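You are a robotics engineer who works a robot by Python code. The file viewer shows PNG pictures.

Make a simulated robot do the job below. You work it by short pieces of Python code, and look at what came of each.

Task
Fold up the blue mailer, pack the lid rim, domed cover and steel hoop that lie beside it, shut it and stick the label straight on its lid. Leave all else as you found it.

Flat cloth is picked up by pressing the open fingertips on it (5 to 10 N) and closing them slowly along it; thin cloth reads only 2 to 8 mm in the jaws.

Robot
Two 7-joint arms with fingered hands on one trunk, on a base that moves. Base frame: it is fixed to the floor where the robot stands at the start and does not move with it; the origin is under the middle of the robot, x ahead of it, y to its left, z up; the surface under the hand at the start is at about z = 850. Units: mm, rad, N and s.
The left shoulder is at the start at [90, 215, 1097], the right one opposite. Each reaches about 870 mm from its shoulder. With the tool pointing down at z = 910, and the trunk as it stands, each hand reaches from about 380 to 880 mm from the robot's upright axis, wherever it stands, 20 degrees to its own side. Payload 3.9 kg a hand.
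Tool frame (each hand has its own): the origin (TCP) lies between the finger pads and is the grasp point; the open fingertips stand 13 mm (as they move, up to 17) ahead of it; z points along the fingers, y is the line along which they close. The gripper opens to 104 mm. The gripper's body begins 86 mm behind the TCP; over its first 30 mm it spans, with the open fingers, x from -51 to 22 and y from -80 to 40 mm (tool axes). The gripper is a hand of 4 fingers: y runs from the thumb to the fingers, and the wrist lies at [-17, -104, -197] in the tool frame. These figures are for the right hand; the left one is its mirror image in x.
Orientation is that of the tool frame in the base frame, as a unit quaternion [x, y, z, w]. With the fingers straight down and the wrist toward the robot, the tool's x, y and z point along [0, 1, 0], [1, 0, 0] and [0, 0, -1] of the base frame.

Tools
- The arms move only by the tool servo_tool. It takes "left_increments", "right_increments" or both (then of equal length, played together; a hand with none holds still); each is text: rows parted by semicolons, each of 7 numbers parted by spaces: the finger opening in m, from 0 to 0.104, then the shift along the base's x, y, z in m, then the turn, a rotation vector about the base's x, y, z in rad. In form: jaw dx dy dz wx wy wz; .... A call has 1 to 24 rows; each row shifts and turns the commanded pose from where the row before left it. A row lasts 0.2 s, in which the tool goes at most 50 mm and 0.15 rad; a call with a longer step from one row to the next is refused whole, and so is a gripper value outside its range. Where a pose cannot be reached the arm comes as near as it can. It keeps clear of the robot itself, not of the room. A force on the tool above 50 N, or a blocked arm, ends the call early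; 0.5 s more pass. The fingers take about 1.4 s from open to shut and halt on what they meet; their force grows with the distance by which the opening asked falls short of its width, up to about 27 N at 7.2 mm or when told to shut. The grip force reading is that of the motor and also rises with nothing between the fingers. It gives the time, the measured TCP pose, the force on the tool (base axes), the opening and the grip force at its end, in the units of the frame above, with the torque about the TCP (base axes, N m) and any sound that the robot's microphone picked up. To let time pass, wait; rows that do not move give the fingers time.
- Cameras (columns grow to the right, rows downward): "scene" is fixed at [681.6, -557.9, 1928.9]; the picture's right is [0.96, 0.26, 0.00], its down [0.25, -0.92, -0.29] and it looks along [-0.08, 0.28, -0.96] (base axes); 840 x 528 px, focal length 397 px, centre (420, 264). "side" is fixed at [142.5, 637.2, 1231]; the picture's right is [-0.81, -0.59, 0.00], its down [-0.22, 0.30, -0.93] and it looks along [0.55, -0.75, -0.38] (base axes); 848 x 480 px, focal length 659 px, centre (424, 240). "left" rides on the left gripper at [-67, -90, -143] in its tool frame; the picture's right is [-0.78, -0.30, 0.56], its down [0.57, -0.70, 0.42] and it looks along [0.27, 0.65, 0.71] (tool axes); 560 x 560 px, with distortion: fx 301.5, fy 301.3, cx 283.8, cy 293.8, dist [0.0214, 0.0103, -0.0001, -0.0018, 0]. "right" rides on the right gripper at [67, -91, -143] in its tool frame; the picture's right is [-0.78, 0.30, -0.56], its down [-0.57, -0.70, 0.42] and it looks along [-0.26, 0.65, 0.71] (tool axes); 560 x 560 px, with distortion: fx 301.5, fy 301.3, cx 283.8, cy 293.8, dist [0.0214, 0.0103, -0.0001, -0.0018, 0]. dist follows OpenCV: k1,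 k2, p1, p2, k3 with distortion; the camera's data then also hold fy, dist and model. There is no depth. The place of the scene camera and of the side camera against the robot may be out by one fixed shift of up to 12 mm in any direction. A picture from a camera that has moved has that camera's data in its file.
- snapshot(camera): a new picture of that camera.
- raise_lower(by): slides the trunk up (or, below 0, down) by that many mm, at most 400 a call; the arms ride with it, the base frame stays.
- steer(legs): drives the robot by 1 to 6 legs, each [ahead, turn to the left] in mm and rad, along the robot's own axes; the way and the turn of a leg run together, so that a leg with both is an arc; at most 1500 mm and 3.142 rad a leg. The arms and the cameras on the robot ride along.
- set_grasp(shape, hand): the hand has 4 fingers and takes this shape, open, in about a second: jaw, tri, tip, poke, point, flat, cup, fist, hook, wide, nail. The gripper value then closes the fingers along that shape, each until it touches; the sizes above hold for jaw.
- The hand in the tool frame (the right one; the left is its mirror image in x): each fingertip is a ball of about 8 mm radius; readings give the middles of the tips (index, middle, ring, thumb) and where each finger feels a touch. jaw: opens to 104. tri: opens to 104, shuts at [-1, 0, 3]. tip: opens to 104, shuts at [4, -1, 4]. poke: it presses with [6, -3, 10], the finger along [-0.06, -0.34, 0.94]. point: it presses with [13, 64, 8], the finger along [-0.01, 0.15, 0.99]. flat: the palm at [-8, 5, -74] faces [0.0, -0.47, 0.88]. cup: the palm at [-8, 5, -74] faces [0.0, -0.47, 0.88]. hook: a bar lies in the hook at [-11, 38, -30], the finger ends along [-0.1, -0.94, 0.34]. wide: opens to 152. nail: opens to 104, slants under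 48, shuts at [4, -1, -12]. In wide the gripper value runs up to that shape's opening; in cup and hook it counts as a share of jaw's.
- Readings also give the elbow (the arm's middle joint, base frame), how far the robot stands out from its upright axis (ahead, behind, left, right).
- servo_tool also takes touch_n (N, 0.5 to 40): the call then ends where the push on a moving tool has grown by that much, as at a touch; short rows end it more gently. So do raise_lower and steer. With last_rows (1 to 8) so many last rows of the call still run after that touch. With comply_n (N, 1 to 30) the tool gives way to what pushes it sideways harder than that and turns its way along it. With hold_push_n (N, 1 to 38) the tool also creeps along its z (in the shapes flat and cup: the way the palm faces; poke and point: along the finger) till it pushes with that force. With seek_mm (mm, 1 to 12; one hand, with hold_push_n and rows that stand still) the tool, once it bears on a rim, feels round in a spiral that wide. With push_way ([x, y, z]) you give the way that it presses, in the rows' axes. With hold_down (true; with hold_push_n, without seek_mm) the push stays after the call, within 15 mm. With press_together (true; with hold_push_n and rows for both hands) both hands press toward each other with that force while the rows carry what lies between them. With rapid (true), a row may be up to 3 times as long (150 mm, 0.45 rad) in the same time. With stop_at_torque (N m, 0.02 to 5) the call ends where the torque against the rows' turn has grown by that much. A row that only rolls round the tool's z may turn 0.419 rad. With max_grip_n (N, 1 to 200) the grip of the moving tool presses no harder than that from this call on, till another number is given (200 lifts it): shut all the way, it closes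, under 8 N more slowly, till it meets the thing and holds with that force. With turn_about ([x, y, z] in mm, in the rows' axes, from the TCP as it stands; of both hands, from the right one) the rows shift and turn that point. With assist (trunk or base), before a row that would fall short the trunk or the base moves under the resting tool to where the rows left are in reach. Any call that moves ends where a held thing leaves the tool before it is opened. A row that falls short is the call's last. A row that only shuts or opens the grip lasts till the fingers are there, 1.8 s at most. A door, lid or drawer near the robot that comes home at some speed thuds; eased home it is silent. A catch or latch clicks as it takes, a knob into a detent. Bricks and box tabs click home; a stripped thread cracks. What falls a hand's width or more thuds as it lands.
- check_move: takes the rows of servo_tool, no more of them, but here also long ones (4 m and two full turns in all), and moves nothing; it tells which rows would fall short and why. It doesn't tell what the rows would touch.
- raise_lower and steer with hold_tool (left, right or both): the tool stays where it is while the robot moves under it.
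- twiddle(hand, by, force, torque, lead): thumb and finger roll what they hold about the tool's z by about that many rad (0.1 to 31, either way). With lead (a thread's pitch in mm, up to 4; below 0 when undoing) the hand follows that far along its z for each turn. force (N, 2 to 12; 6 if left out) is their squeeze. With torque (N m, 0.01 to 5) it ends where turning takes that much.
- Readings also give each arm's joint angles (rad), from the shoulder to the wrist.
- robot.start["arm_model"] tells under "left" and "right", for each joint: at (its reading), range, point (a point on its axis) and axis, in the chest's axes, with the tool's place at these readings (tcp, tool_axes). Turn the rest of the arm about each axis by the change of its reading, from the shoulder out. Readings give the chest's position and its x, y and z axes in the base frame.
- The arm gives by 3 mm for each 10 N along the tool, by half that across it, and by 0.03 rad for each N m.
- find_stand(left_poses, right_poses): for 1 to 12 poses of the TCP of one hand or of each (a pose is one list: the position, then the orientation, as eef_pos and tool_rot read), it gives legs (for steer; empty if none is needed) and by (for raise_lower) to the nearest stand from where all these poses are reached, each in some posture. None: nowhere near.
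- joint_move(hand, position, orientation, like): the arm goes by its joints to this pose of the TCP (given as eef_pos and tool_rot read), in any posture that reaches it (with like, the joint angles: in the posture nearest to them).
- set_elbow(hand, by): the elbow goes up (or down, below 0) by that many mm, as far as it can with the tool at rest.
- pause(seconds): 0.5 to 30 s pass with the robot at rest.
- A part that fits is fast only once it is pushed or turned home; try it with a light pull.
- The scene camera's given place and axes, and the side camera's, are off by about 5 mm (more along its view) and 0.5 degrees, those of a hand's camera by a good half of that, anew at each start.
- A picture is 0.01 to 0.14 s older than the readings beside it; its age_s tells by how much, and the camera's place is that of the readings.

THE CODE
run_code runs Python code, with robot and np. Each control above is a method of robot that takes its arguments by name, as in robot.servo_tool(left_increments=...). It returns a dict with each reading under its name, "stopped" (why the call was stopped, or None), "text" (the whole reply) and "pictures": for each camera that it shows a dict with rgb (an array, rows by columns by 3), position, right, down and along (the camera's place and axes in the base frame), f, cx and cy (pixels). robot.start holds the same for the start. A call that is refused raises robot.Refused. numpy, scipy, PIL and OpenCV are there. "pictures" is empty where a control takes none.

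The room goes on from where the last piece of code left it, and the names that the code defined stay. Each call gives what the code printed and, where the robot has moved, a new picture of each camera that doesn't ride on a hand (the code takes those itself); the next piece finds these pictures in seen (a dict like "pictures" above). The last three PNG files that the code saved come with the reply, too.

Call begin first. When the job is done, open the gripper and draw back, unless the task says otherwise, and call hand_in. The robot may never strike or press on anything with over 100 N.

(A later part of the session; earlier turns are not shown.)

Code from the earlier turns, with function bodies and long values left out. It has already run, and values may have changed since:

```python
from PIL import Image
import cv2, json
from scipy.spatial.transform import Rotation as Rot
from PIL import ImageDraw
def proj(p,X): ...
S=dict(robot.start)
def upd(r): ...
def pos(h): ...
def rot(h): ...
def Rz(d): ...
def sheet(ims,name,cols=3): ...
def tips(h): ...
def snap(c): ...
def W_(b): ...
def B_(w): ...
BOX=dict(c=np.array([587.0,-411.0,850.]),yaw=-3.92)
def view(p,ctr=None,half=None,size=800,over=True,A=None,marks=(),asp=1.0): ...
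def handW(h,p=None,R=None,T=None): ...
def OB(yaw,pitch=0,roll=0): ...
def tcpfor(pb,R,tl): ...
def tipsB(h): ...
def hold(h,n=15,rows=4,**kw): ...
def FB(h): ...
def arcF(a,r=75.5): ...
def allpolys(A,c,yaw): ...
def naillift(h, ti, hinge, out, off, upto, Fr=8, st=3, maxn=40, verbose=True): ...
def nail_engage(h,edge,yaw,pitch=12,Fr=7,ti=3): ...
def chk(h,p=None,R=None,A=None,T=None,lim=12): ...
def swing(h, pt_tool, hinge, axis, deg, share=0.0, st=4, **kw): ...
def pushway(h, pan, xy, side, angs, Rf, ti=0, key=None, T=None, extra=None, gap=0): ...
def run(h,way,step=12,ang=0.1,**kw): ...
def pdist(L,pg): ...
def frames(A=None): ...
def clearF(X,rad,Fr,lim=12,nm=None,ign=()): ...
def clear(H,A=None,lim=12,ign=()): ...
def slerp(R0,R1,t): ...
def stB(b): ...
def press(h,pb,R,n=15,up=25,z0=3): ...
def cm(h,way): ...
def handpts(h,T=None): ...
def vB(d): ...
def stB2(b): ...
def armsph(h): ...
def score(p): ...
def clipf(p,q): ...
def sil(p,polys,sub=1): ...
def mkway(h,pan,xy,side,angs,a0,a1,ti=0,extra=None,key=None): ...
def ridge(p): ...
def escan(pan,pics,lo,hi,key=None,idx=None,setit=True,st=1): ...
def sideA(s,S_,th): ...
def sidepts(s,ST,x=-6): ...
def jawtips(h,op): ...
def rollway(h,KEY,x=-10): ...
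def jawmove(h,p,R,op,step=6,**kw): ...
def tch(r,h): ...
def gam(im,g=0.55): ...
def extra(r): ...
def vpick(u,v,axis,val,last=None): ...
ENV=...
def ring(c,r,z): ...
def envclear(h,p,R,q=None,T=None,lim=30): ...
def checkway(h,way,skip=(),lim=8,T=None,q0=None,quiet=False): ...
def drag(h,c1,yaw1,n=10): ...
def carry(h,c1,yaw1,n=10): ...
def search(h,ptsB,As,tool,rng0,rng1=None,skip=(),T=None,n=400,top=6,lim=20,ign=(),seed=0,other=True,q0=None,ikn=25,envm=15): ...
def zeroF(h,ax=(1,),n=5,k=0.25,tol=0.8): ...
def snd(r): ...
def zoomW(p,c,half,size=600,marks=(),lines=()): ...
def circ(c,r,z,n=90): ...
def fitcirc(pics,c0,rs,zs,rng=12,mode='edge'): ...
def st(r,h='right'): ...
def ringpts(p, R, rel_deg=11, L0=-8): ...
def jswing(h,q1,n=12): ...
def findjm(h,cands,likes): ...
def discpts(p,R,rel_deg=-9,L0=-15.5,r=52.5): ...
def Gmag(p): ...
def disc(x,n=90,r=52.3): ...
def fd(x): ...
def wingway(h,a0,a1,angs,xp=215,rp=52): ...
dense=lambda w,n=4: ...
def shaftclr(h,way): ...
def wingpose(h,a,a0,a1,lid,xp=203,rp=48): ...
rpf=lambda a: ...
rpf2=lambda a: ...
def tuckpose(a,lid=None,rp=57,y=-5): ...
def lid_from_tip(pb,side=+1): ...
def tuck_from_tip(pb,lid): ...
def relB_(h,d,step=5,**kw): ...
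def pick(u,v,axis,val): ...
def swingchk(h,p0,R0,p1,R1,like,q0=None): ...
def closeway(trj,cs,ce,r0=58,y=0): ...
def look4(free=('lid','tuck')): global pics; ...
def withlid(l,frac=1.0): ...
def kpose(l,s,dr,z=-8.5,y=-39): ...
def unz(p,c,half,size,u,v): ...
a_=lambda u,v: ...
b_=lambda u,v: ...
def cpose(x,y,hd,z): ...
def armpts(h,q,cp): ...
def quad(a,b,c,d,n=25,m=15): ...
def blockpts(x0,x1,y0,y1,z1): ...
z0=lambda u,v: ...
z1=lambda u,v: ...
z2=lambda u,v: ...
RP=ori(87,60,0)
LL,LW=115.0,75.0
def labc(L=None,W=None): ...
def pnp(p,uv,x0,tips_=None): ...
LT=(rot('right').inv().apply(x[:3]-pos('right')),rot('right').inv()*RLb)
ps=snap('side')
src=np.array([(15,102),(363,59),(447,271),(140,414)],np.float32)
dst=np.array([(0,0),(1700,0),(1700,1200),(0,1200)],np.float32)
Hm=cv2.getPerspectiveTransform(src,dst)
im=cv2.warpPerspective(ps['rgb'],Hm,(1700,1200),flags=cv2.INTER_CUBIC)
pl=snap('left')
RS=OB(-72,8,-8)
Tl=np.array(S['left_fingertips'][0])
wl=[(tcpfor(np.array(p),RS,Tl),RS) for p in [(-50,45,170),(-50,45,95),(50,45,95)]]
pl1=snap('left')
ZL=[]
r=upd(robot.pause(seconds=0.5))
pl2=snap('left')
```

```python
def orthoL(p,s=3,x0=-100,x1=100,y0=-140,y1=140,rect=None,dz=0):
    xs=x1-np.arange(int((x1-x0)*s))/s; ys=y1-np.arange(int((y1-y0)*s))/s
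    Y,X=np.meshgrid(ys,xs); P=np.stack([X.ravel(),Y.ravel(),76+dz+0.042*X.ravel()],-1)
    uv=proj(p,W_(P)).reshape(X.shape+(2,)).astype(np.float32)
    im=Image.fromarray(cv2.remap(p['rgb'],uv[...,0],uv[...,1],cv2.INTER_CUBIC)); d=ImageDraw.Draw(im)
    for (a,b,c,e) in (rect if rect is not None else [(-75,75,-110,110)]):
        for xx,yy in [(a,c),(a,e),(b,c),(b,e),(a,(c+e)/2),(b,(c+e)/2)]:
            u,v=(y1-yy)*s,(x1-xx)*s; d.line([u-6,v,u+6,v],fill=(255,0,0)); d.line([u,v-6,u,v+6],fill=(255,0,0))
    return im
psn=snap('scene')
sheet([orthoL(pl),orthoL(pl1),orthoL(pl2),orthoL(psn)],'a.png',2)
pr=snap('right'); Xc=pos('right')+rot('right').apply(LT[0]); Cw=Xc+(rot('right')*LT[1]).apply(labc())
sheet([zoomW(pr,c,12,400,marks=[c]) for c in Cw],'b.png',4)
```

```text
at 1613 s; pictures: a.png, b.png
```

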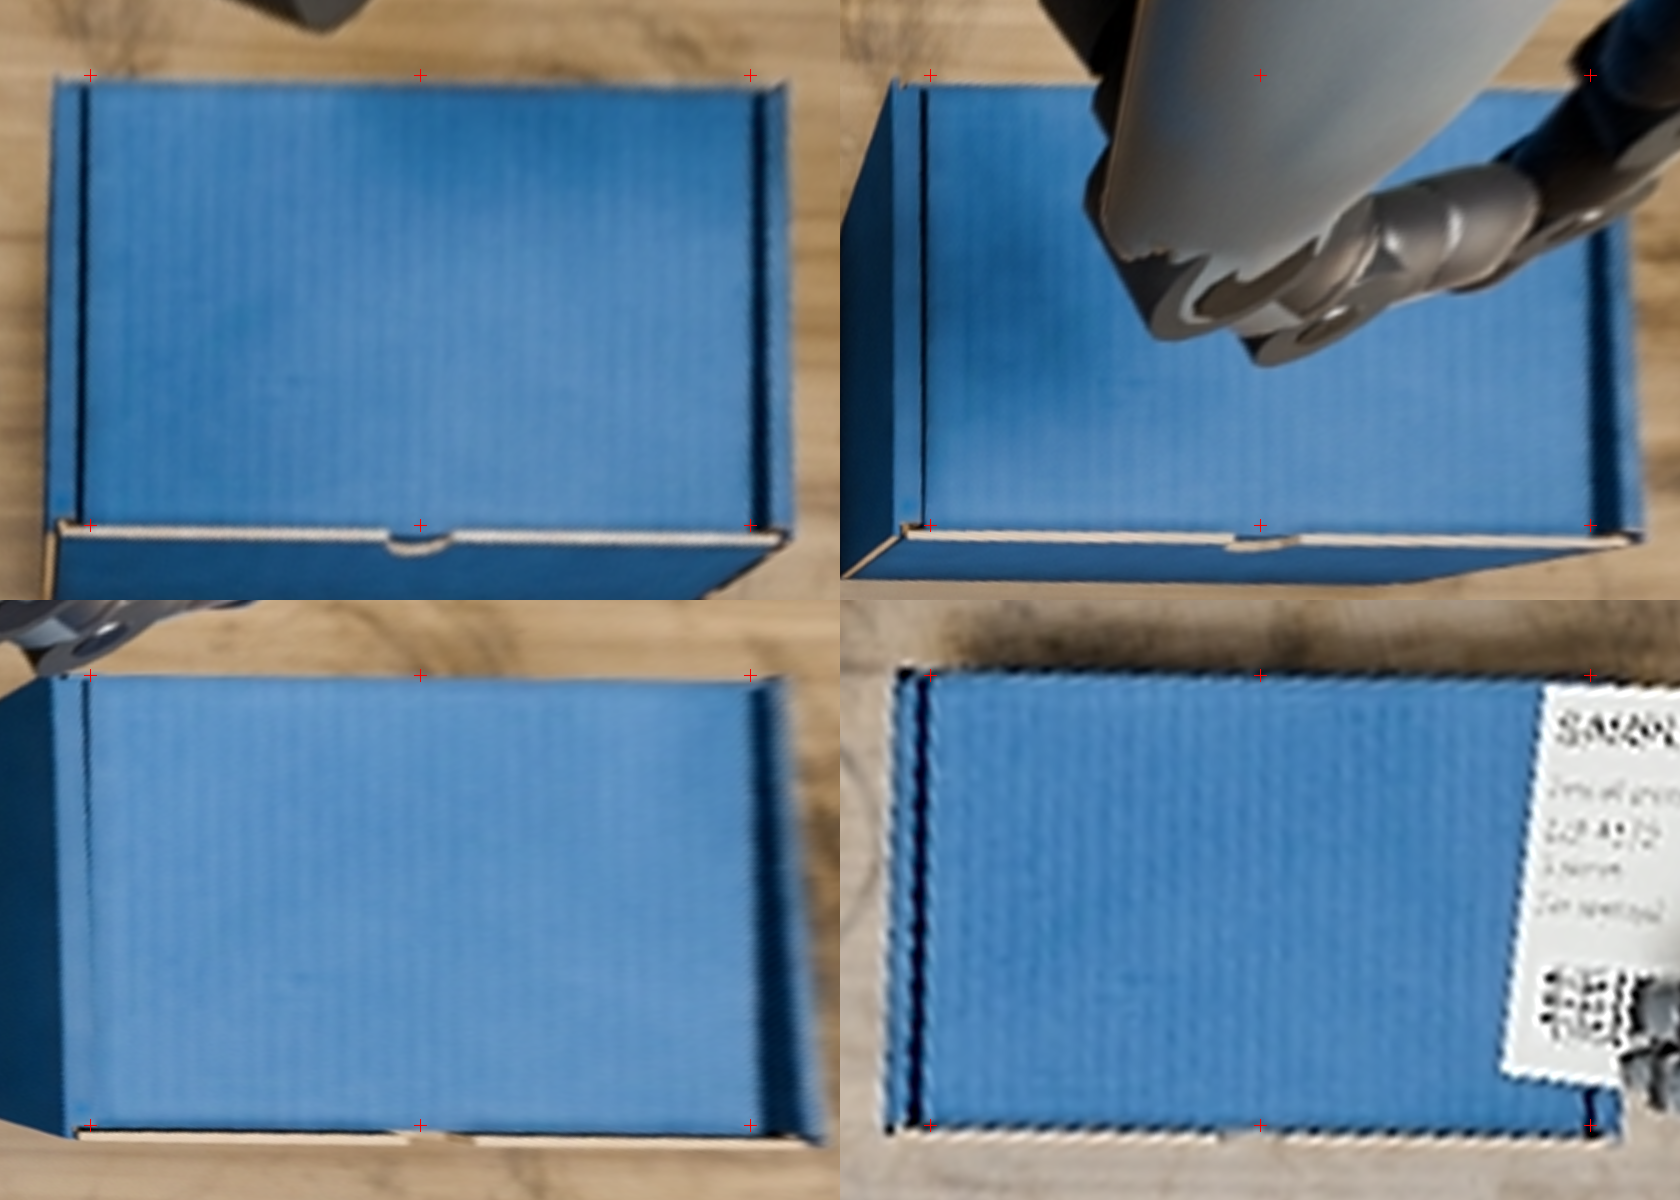

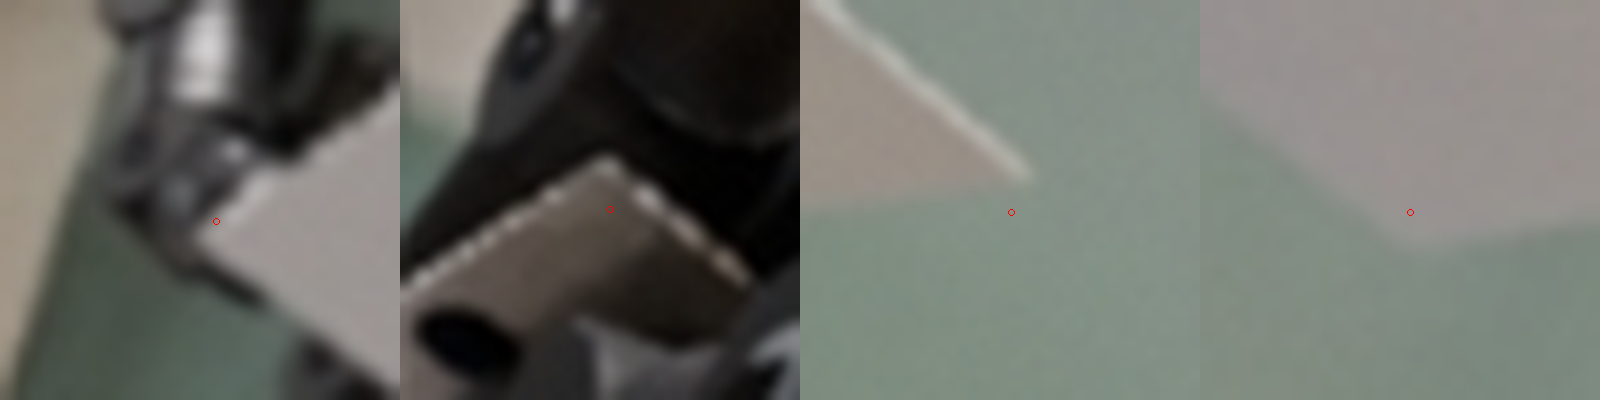

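```python
BOX['c']=np.array([641.3,-444.3,850]); BOX['yaw']=0.35
def updLT(pr,Cw,picks,half=12,size=400):
    global LT
    uv=[unz(pr,c,half,size,*q)[1:] for c,q in zip(Cw,picks)]
    R_=rot('right')*LT[1]; x,e=pnp(pr,uv,np.r_[Cw.mean(0),R_.as_rotvec()]); RLb=Rot.from_rotvec(x[3:])
    LT=(rot('right').inv().apply(x[:3]-pos('right')),rot('right').inv()*RLb)
    print(x[:3].round(1),RLb.as_euler('xyz',degrees=True).round(1),round(e,2),'tips',RLb.inv().apply(tips('right')-x[:3]).round(1).tolist())
updLT(pr,Cw,[(197,238),(207,158),(235,182),(212,253)])
RT=Rz(BOX['yaw'])*Rot.from_euler('y',-2.4,degrees=True); YT=-19.5
EDGE=W_(np.array([0,YT+LW/2,76+0.3]))
def labpose(phi,up=0,d=(0,0,0)):
    R_=RT*Rot.from_euler('x',-phi,degrees=True); return EDGE+np.array(d)+[0,0,up]+R_.apply([0,-LW/2,0]),R_
def handfor(phi,up=0,d=(0,0,0)):
    c,R_=labpose(phi,up,d); Rh=R_*LT[1].inv(); return c-Rh.apply(LT[0]),Rh
ph,Rh=handfor(35,12); print(ph,(Rh*RP.inv()).as_rotvec(degrees=True))
wr=[handfor(35,60),handfor(35,10)]
checkway('right',dense([(pos('right'),rot('right'))]+wr),lim=30); cm('right',wr)
for phi in (30,35,40):
    p_,R_=handfor(phi,0); X,rad,nm=handW('right',p_,R_); Bx=B_(X); z=Bx[:,2]-rad-76-0.042*Bx[:,0]
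    print(phi,{n:round(z[nm==n].min()) for n in np.unique(nm)}, 'pinch z',B_(p_).round())
```

```text
[ 654.3 -571.  1065.2] [-34.4   5.2  -5. ] 0.46 tips [[-50.9, -13.4, 7.4], [-33.5, -12.1, 6.8], [-14.7, -81.4, -4.5], [-43.2, -12.2, -6.0]]
[ 596.37936137 -470.06783477  968.17107027] [-0.96002553 -7.37283442  5.53478525]
hands (178, 'f0', 't1', 3) near {'lid': (22.1, 't3', 7)} ik margin 0.81 err 0.0
every row is in reach
right fingertips at the last pose, as now bent (base frame): [[588.0, -464.0, 970.0], [606.0, -464.0, 970.0], [624.0, -527.0, 1000.0], [597.0, -472.0, 959.0]]
30 {np.str_('cam'): -25, np.str_('f0'): 38, np.str_('f1'): 36, np.str_('f2'): 36, np.str_('palm'): 27, np.str_('t0'): 24, np.str_('t1'): 23, np.str_('t2'): 37, np.str_('t3'): 11, np.str_('th'): 17, np.str_('wrist'): -42} pinch z [-45. -28. 102.]
35 {np.str_('cam'): -5, np.str_('f0'): 42, np.str_('f1'): 40, np.str_('f2'): 44, np.str_('palm'): 41, np.str_('t0'): 28, np.str_('t1'): 26, np.str_('t2'): 45, np.str_('t3'): 15, np.str_('th'): 22, np.str_('wrist'): -18} pinch z [-45. -25. 106.]
40 {np.str_('cam'): 15, np.str_('f0'): 46, np.str_('f1'): 44, np.str_('f2'): 51, np.str_('palm'): 56, np.str_('t0'): 31, np.str_('t1'): 29, np.str_('t2'): 52, np.str_('t3'): 19, np.str_('th'): 28, np.str_('wrist'): 6} pinch z [-45. -23. 110.]
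at 1613 s; pictures: scene, side
```

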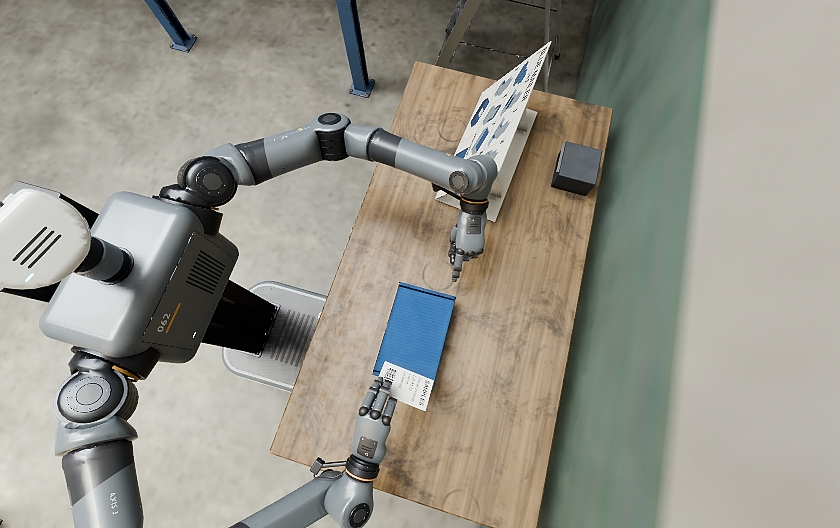

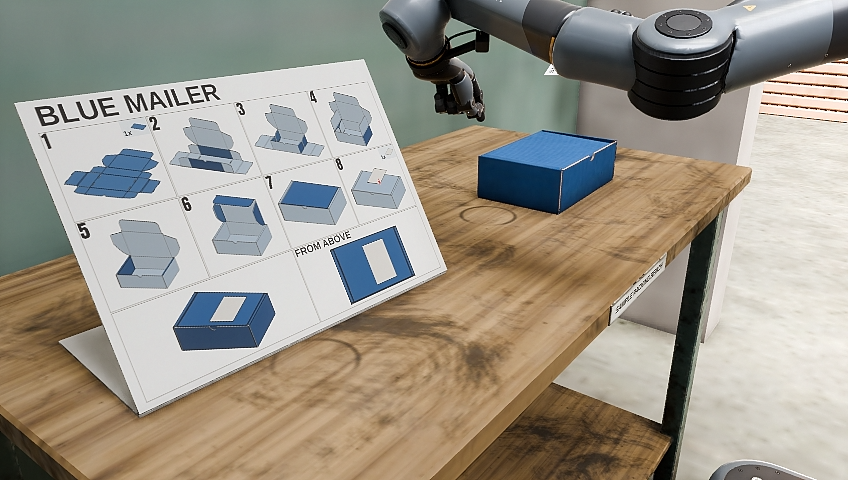

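```python
wr=[handfor(31,60),handfor(31,10)]
r=run('right',wr[:1],step=12); r=run('right',wr[1:],step=5); print(r['stopped'],r.get('right_touch'))
r=run('left',[(tcpfor(np.array((70,95,150)),RS,Tl),RS)],step=20); r=upd(robot.pause(seconds=0.5))
def labnow(): return pos('right')+rot('right').apply(LT[0]+LT[1].apply(labc()))
def outline(C): return np.vstack([np.linspace(C[i],C[(i+1)%4],60) for i in range(4)])
def tgt(): c,R_=labpose(0); return c+R_.apply(labc())
pl3=snap('left'); pr=snap('right'); psn=snap('scene'); Cw=labnow(); print(B_(Cw).round(1))
sheet([zoomW(pl3,W_([0,-10,90]),100,900,lines=[outline(Cw),outline(tgt())]),zoomW(pr,W_([0,-10,90]),110,900,lines=[outline(Cw),outline(tgt())])],'a.png',2)
sheet([zoomW(pr,c,12,400,marks=[c]) for c in Cw]+[zoomW(pl3,c,12,400,marks=[c]) for c in Cw],'b.png',4)
```

```text
None [[8.2, -0.5, 3.2], [-10.6, -1.6, 2.8], None, [-0.7, -1.1, 3.7]]
[[-57.1  17.3  83.2]
 [-58.3 -47.  121.9]
 [ 56.6 -46.5 126.3]
 [ 57.8  17.8  87.7]]
at 1620 s; pictures: scene, side, a.png, b.png
```

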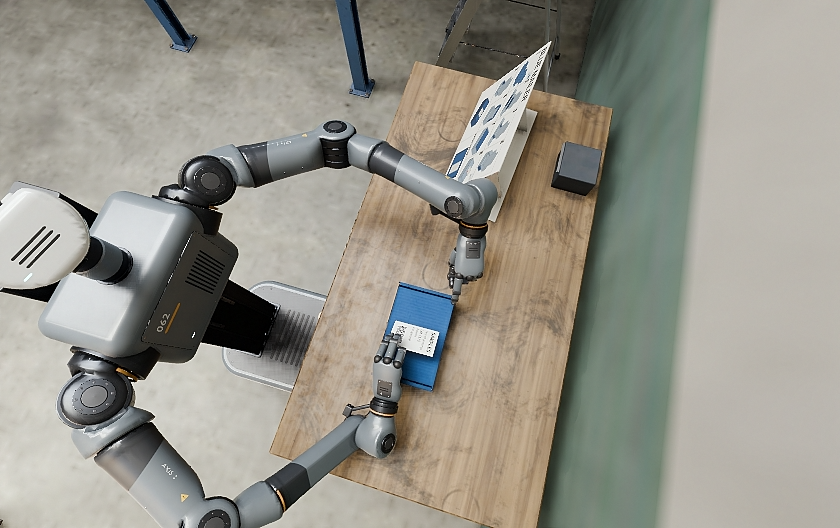

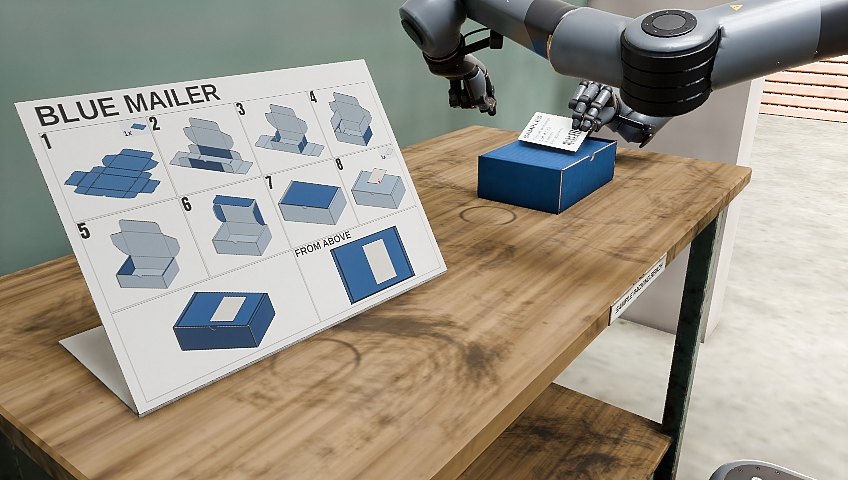

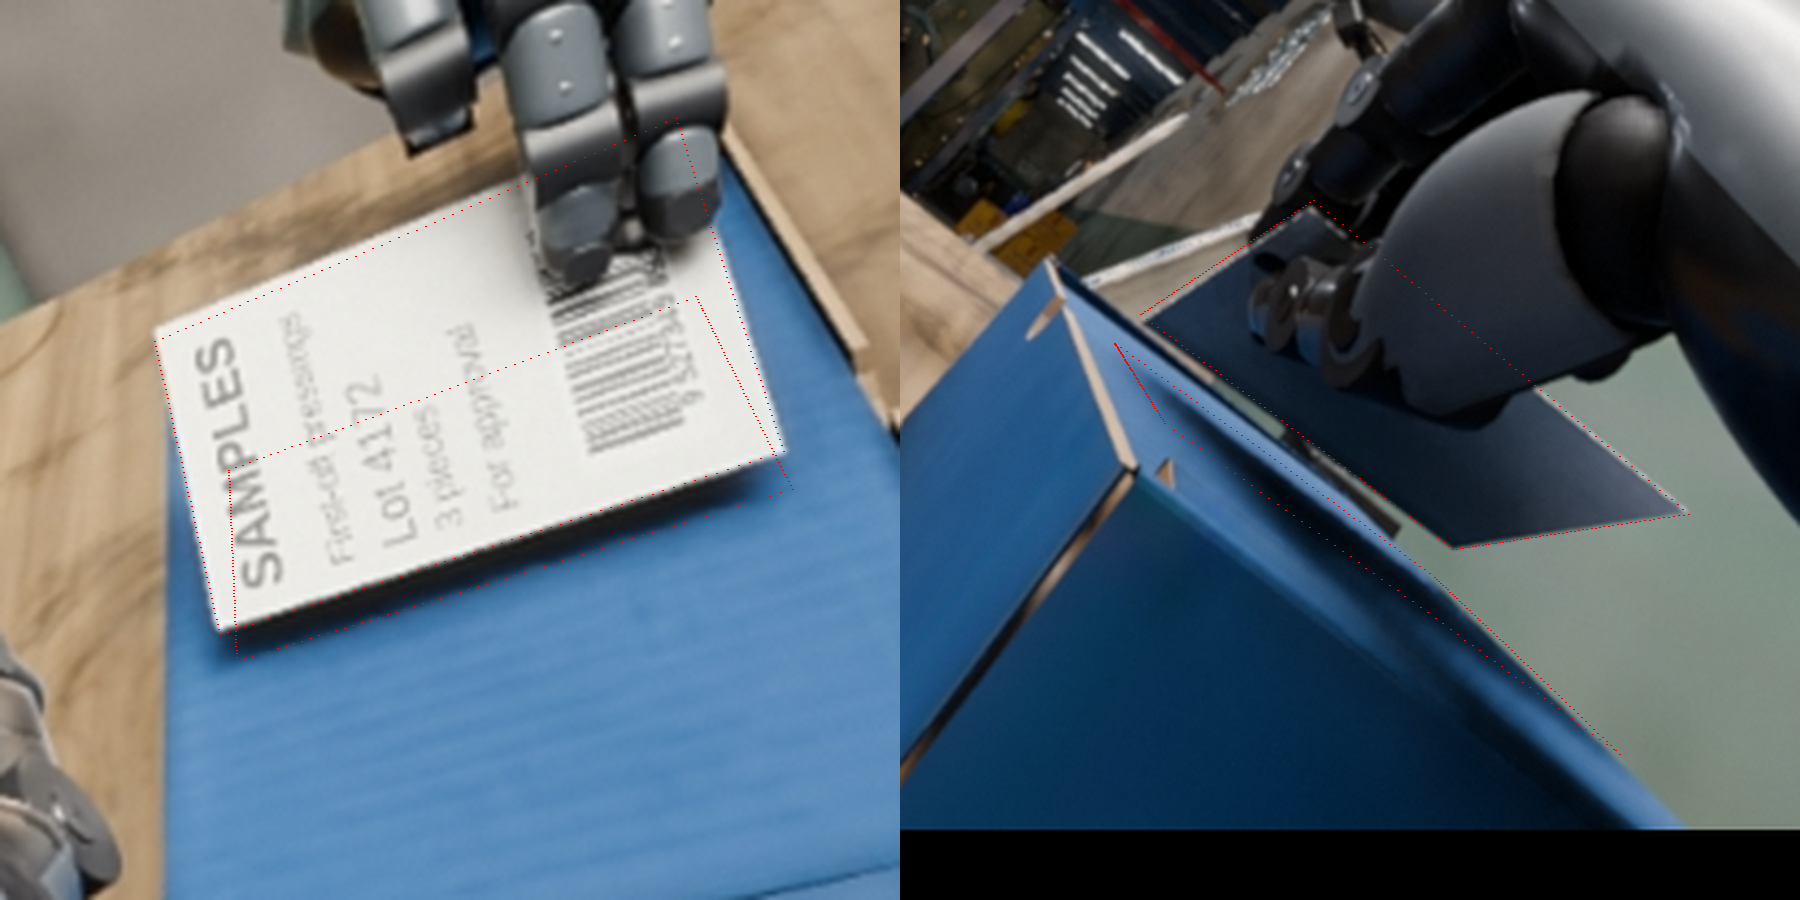

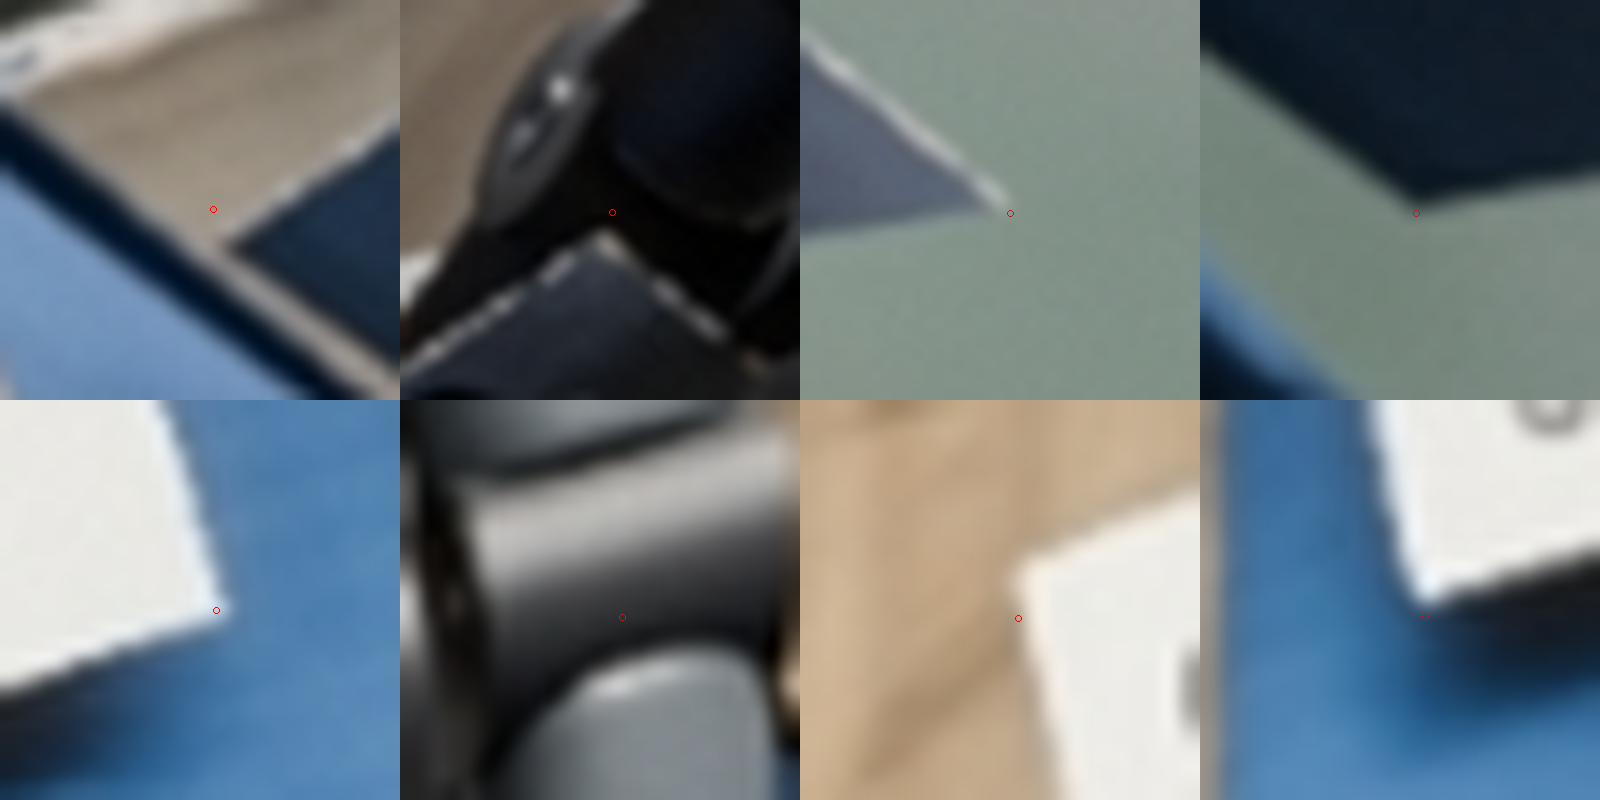

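```python
r=run('right',[handfor(31,3)],step=2); 
for up in (1,-1):
    r=run('right',[handfor(31,up)],step=1); r2=upd(robot.pause(seconds=0.5)); print(up,r['stopped'],B_(labnow()).round(1)[[0,3]].tolist(),FB('right'),S['right_wrist_torque'],r2.get('right_touch'),snd(r))
pl3=snap('left'); pr=snap('right'); psn=snap('scene'); Cw=labnow()
sheet([zoomW(pl3,W_([0,-10,90]),100,900,lines=[outline(tgt())]),zoomW(pr,W_([0,-10,90]),110,900,lines=[outline(Cw)])],'a.png',2)
R_=[(-57.5,57.5,YT-37.5,YT+37.5),(-75,75,-110,110)]
sheet([orthoL(pl3,rect=R_),orthoL(psn,rect=R_)],'b.png',2)
```

```text
1 None [[-55.9, 18.0, 74.9], [59.0, 17.4, 80.3]] [ 0.7 -0.2 -0.3] [0.02, -0.05, 0.0] [[8.1, 0.5, 3.6], [-11.3, -1.4, 3.1], None, [-1.7, -1.0, 3.4]] []
-1 None [[-57.7, 17.4, 71.7], [57.2, 17.2, 76.2]] [-0.1 -0.3  0. ] [0.03, -0.02, 0.02] [[7.7, 0.0, 4.0], [-10.6, -0.1, 2.6], None, [-1.2, -0.7, 2.4]] []
at 1624 s; pictures: scene, side, a.png, b.png
```

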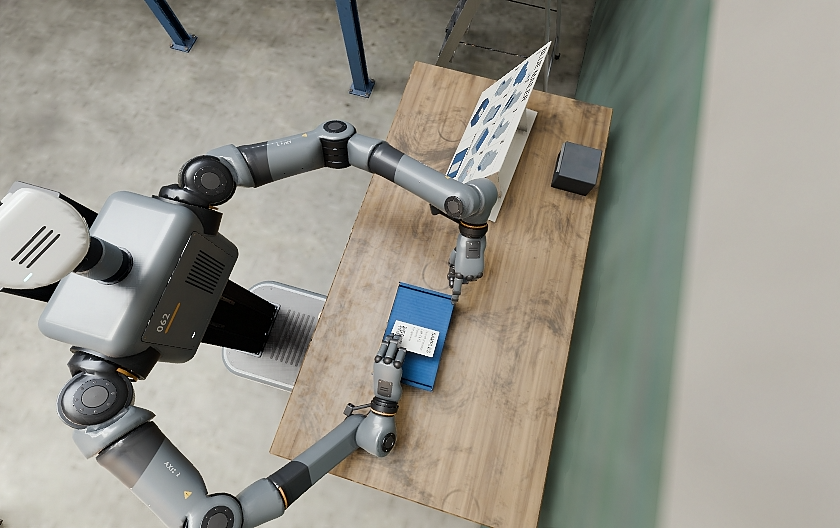

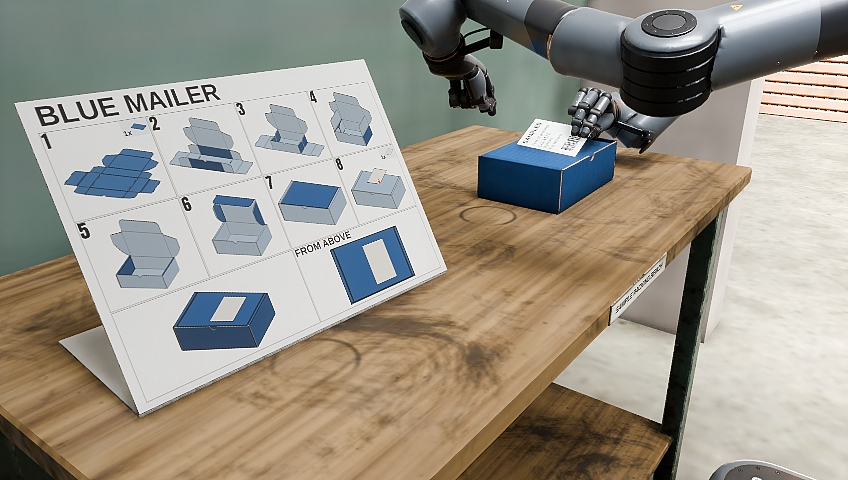

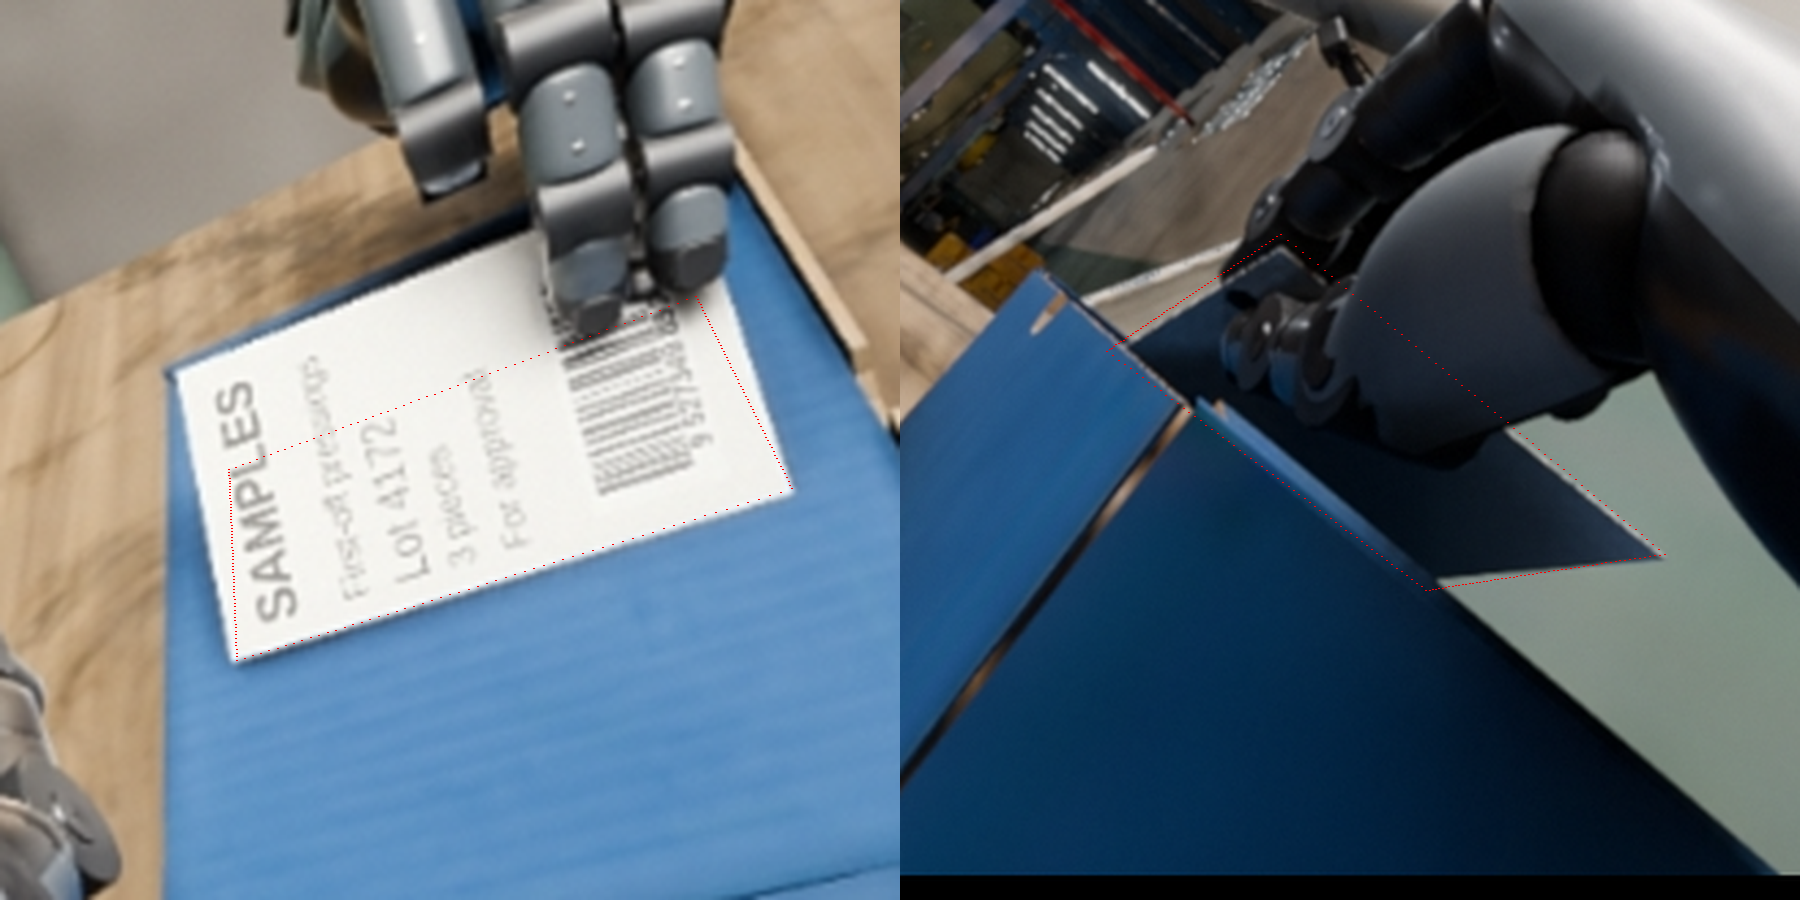

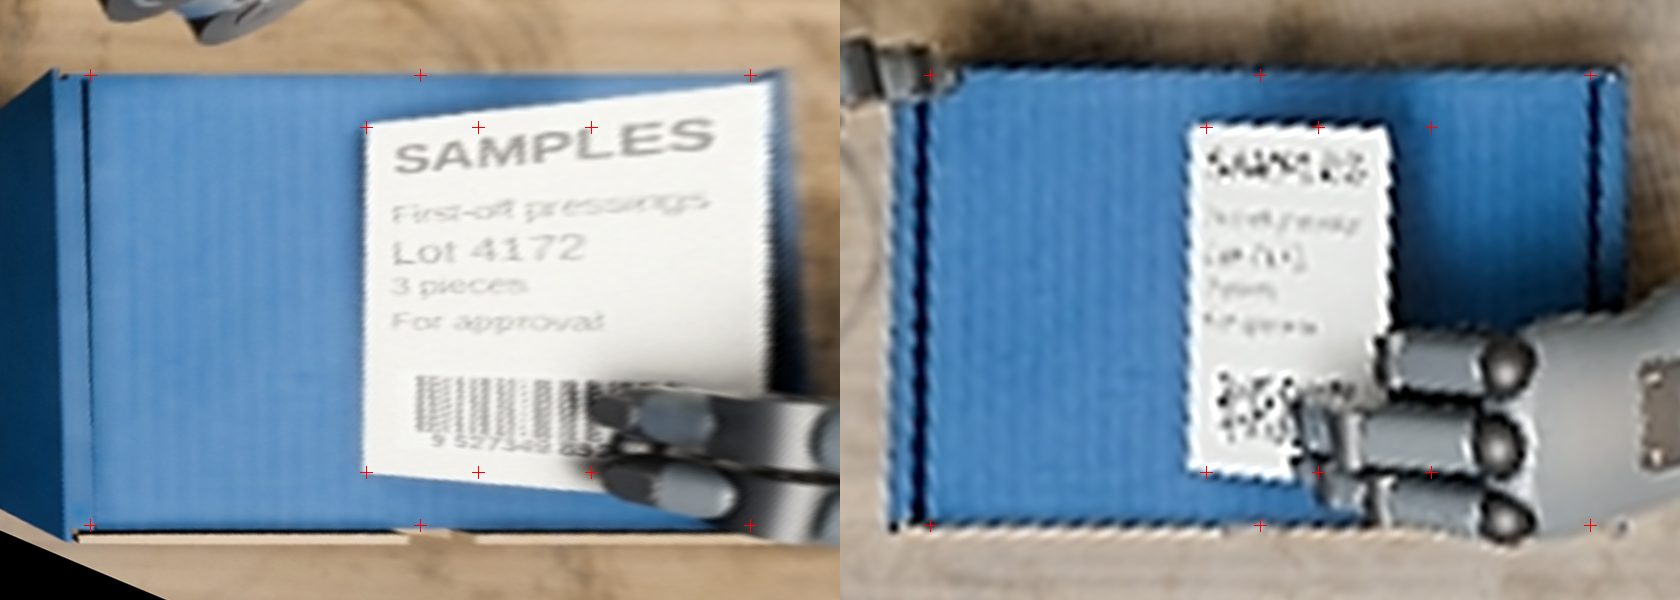

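```python
def thumbgap():
    t=tipsB('right')[3]; return round(t[2]-76-0.042*t[0],1)
print(tipsB('right'),thumbgap())
for i in range(4):
    r=relB_('right',(0,-1.3,-2.3),step=1.5); r2=upd(robot.pause(seconds=0.5)); print(r['stopped'],thumbgap(),FB('right'),S['right_wrist_torque'],r2.get('right_touch'),snd(r))
    if thumbgap()<11.5 or FB('right')[2]>2.0: break
pl3=snap('left'); pr=snap('right'); psn=snap('scene'); pss=snap('side')
sheet([zoomW(pl3,W_([0,-10,90]),100,900,lines=[outline(tgt())]),zoomW(pss,W_([0,-10,90]),130,900)],'a.png',2)
sheet([orthoL(pl3,rect=R_),orthoL(psn,rect=R_)],'b.png',2)
```

```text
[[-51.9 -22.8 104.2]
 [-35.3 -23.  104.9]
 [-17.3 -87.1 130.5]
 [-43.6 -29.7  93.5]] 19.3
None 19.3 [-0.4 -0.2 -0.3] [0.0, 0.02, 0.02] [[8.5, -0.2, 4.1], [-10.9, -1.3, 4.0], None, [-0.9, -0.7, 1.7]] []
None 15.9 [0.4 0.7 1.3] [0.03, -0.01, 0.01] [[7.8, 0.6, 3.4], [-11.1, -0.5, 4.1], None, [-1.0, -1.0, 2.2]] []
None 13.2 [-0.5 -0.3  0.5] [0.01, 0.0, -0.03] [[7.8, 0.4, 3.8], [-10.8, -1.1, 3.6], None, [0.2, -1.4, 1.8]] []
None 9.4 [0.  0.  0.1] [0.02, 0.02, 0.03] [[7.9, 0.7, 4.9], [-11.4, -0.8, 4.4], None, [0.4, -0.9, 2.2]] []
at 1629 s; pictures: scene, side, a.png, b.png
```

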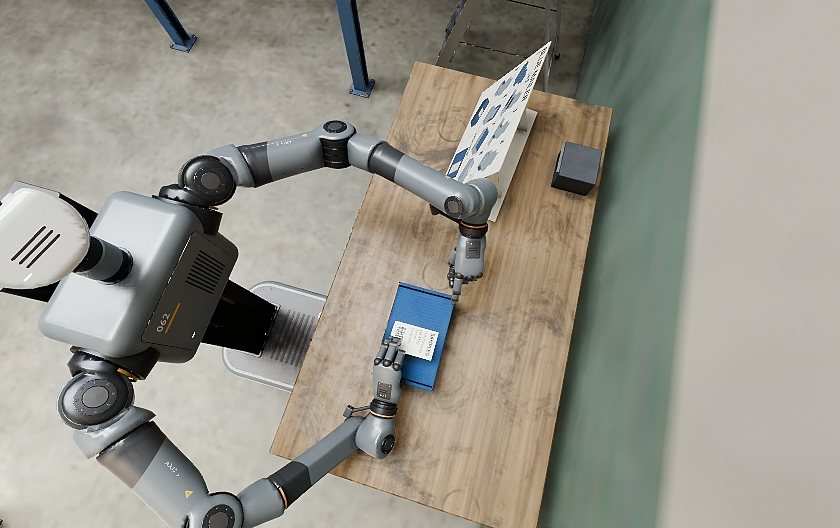

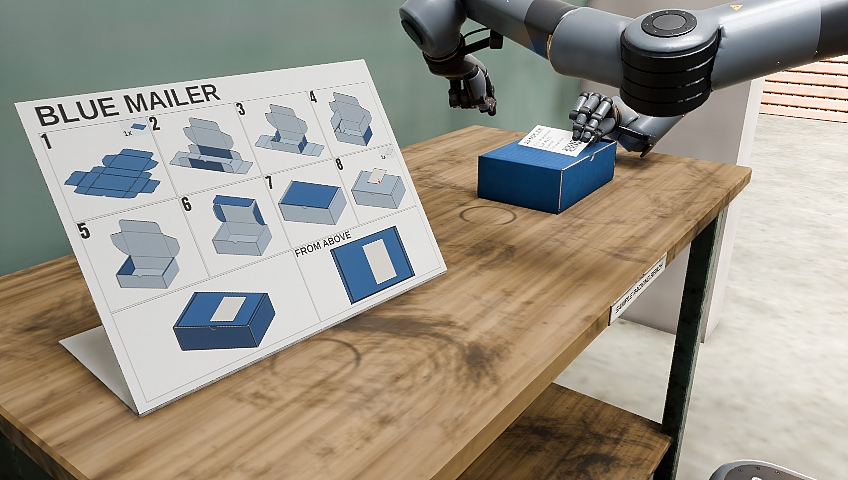

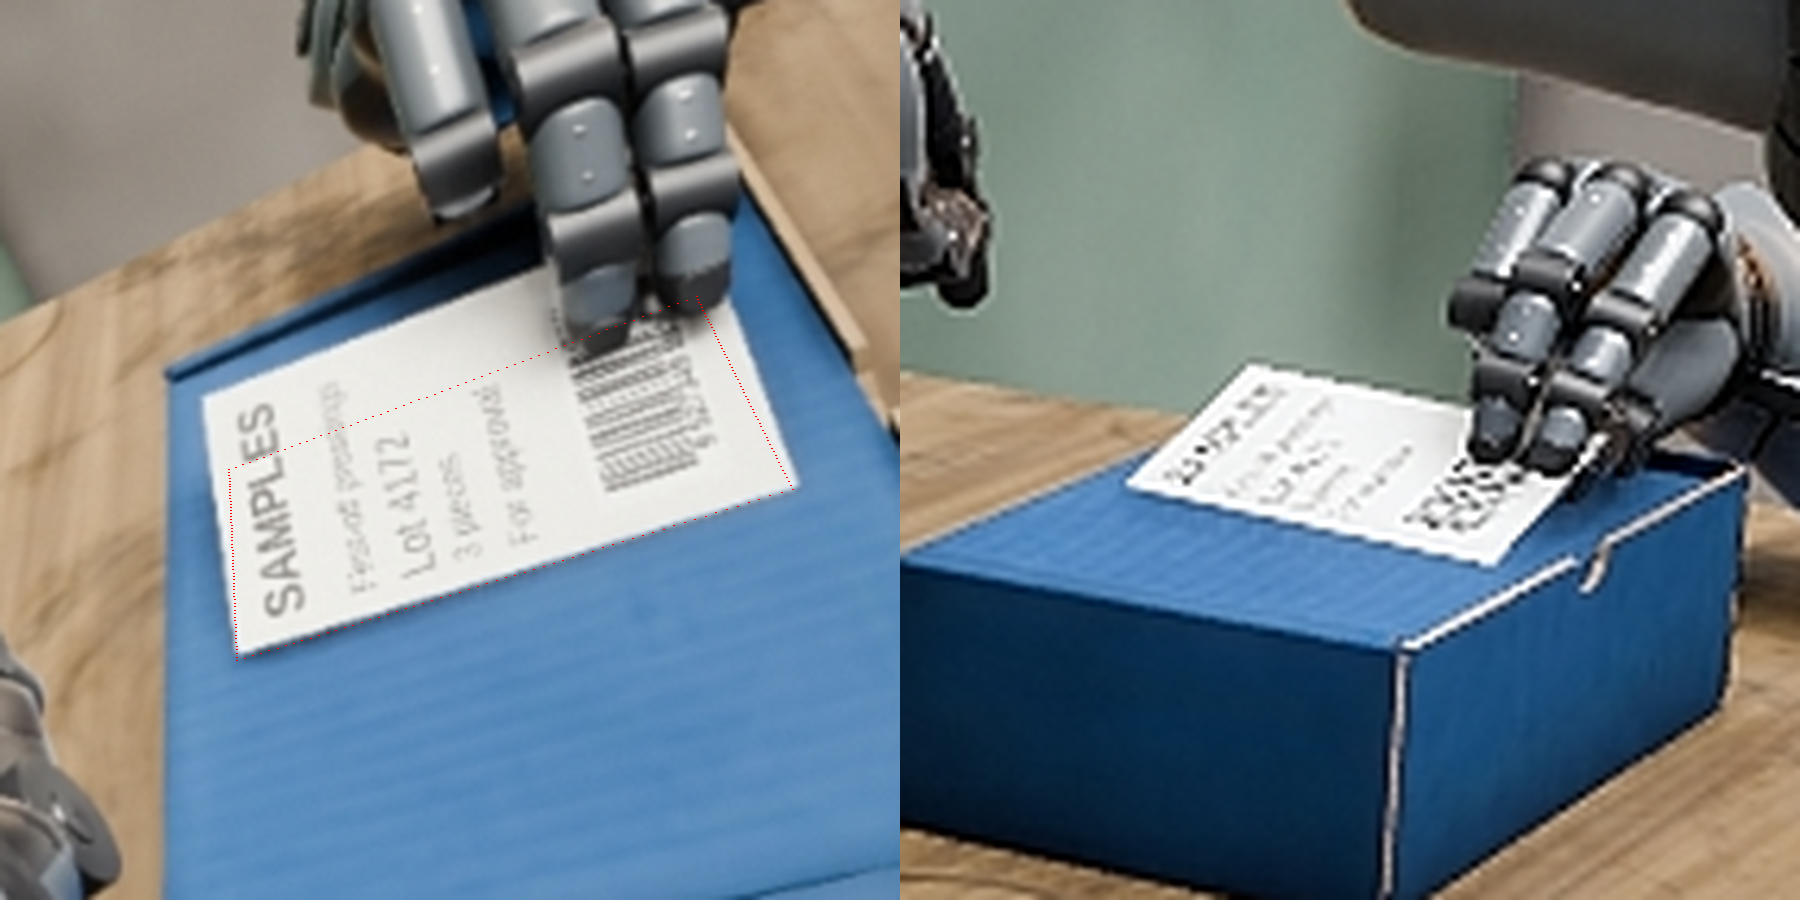

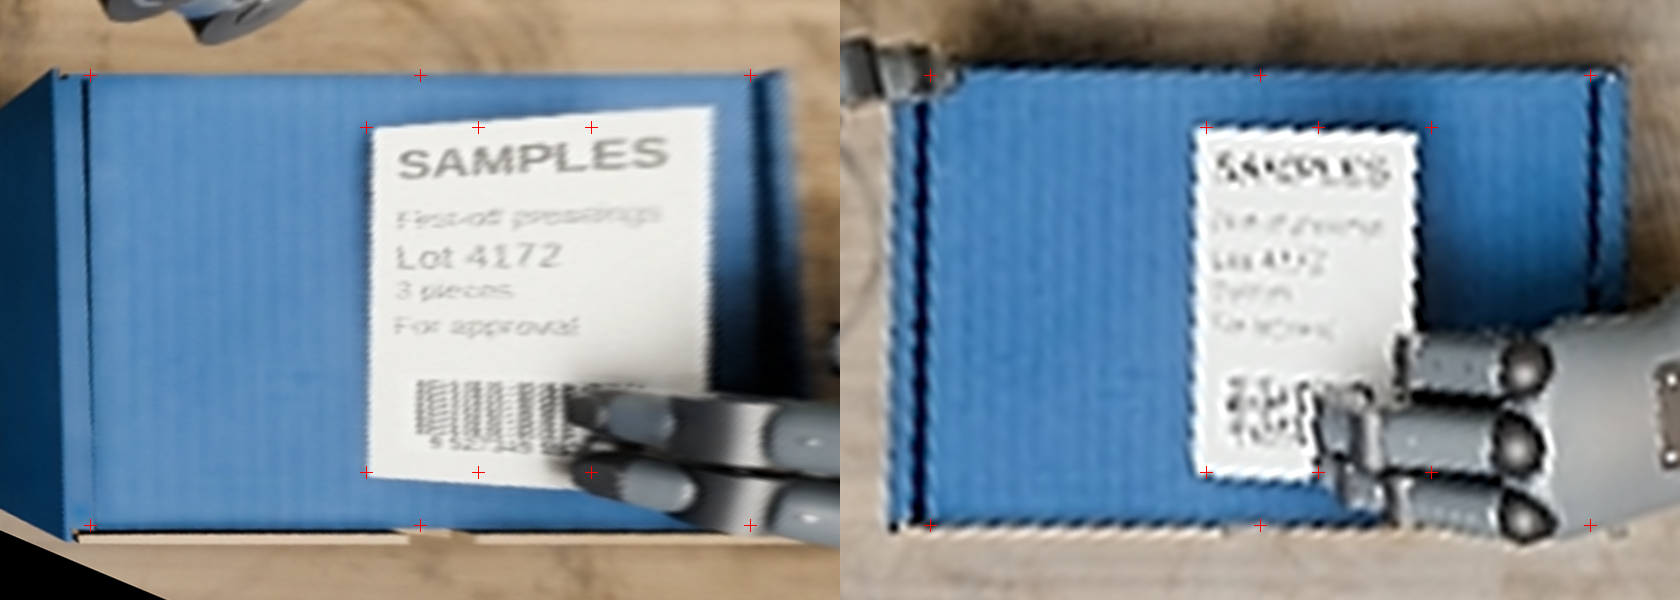

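```python
wl=[(tcpfor(np.array(p),RS,Tl),RS) for p in [(-22,30,115),(-22,14,92),(-22,14,87)]]
checkway('left',dense([(pos('left'),rot('left'))]+wl),lim=5,skip=('t0',)); cm('left',wl)
r=run('left',wl[:1],step=15); r=run('left',wl[1:2],step=5); r=run('left',wl[2:],step=2); print(tipsB('left')[0],r.get('left_touch'))
r=hold('left',3,rows=8,push_way=[0,0,-1]); t_=r.get('left_touch'); print(r['stopped'],tipsB('left')[0],FB('left'),None if not t_ or t_[0] is None else B_(pos('left')+rot('left').apply(t_[0])).round(1),FB('right'),r.get('right_touch'),snd(r))
pl3=snap('left'); pss=snap('side'); psn=snap('scene')
sheet([zoomW(pl3,W_([0,-10,90]),100,900,lines=[outline(tgt())]),zoomW(pss,W_([0,-10,90]),130,900)],'a.png',2)
```

```text
hands (28, 't1', 't0', 7) near {} ik margin 0.62 err 0.0
every row is in reach
left fingertips at the last pose, as now bent (base frame): [[618.0, -431.0, 938.0], [622.0, -349.0, 980.0], [639.0, -339.0, 982.0], [605.0, -398.0, 960.0]]
[-23.3  12.8  87.4] None
None [-21.   13.3  85.3] [-1.   1.4  2.6] [-17.9   8.2  79.7] [ 0.1 -0.8  0.2] [[7.2, 0.0, 3.5], [-11.0, -1.9, 3.8], None, [-1.6, -2.3, 0.7]] []
at 1635 s; pictures: scene, side, a.png
```

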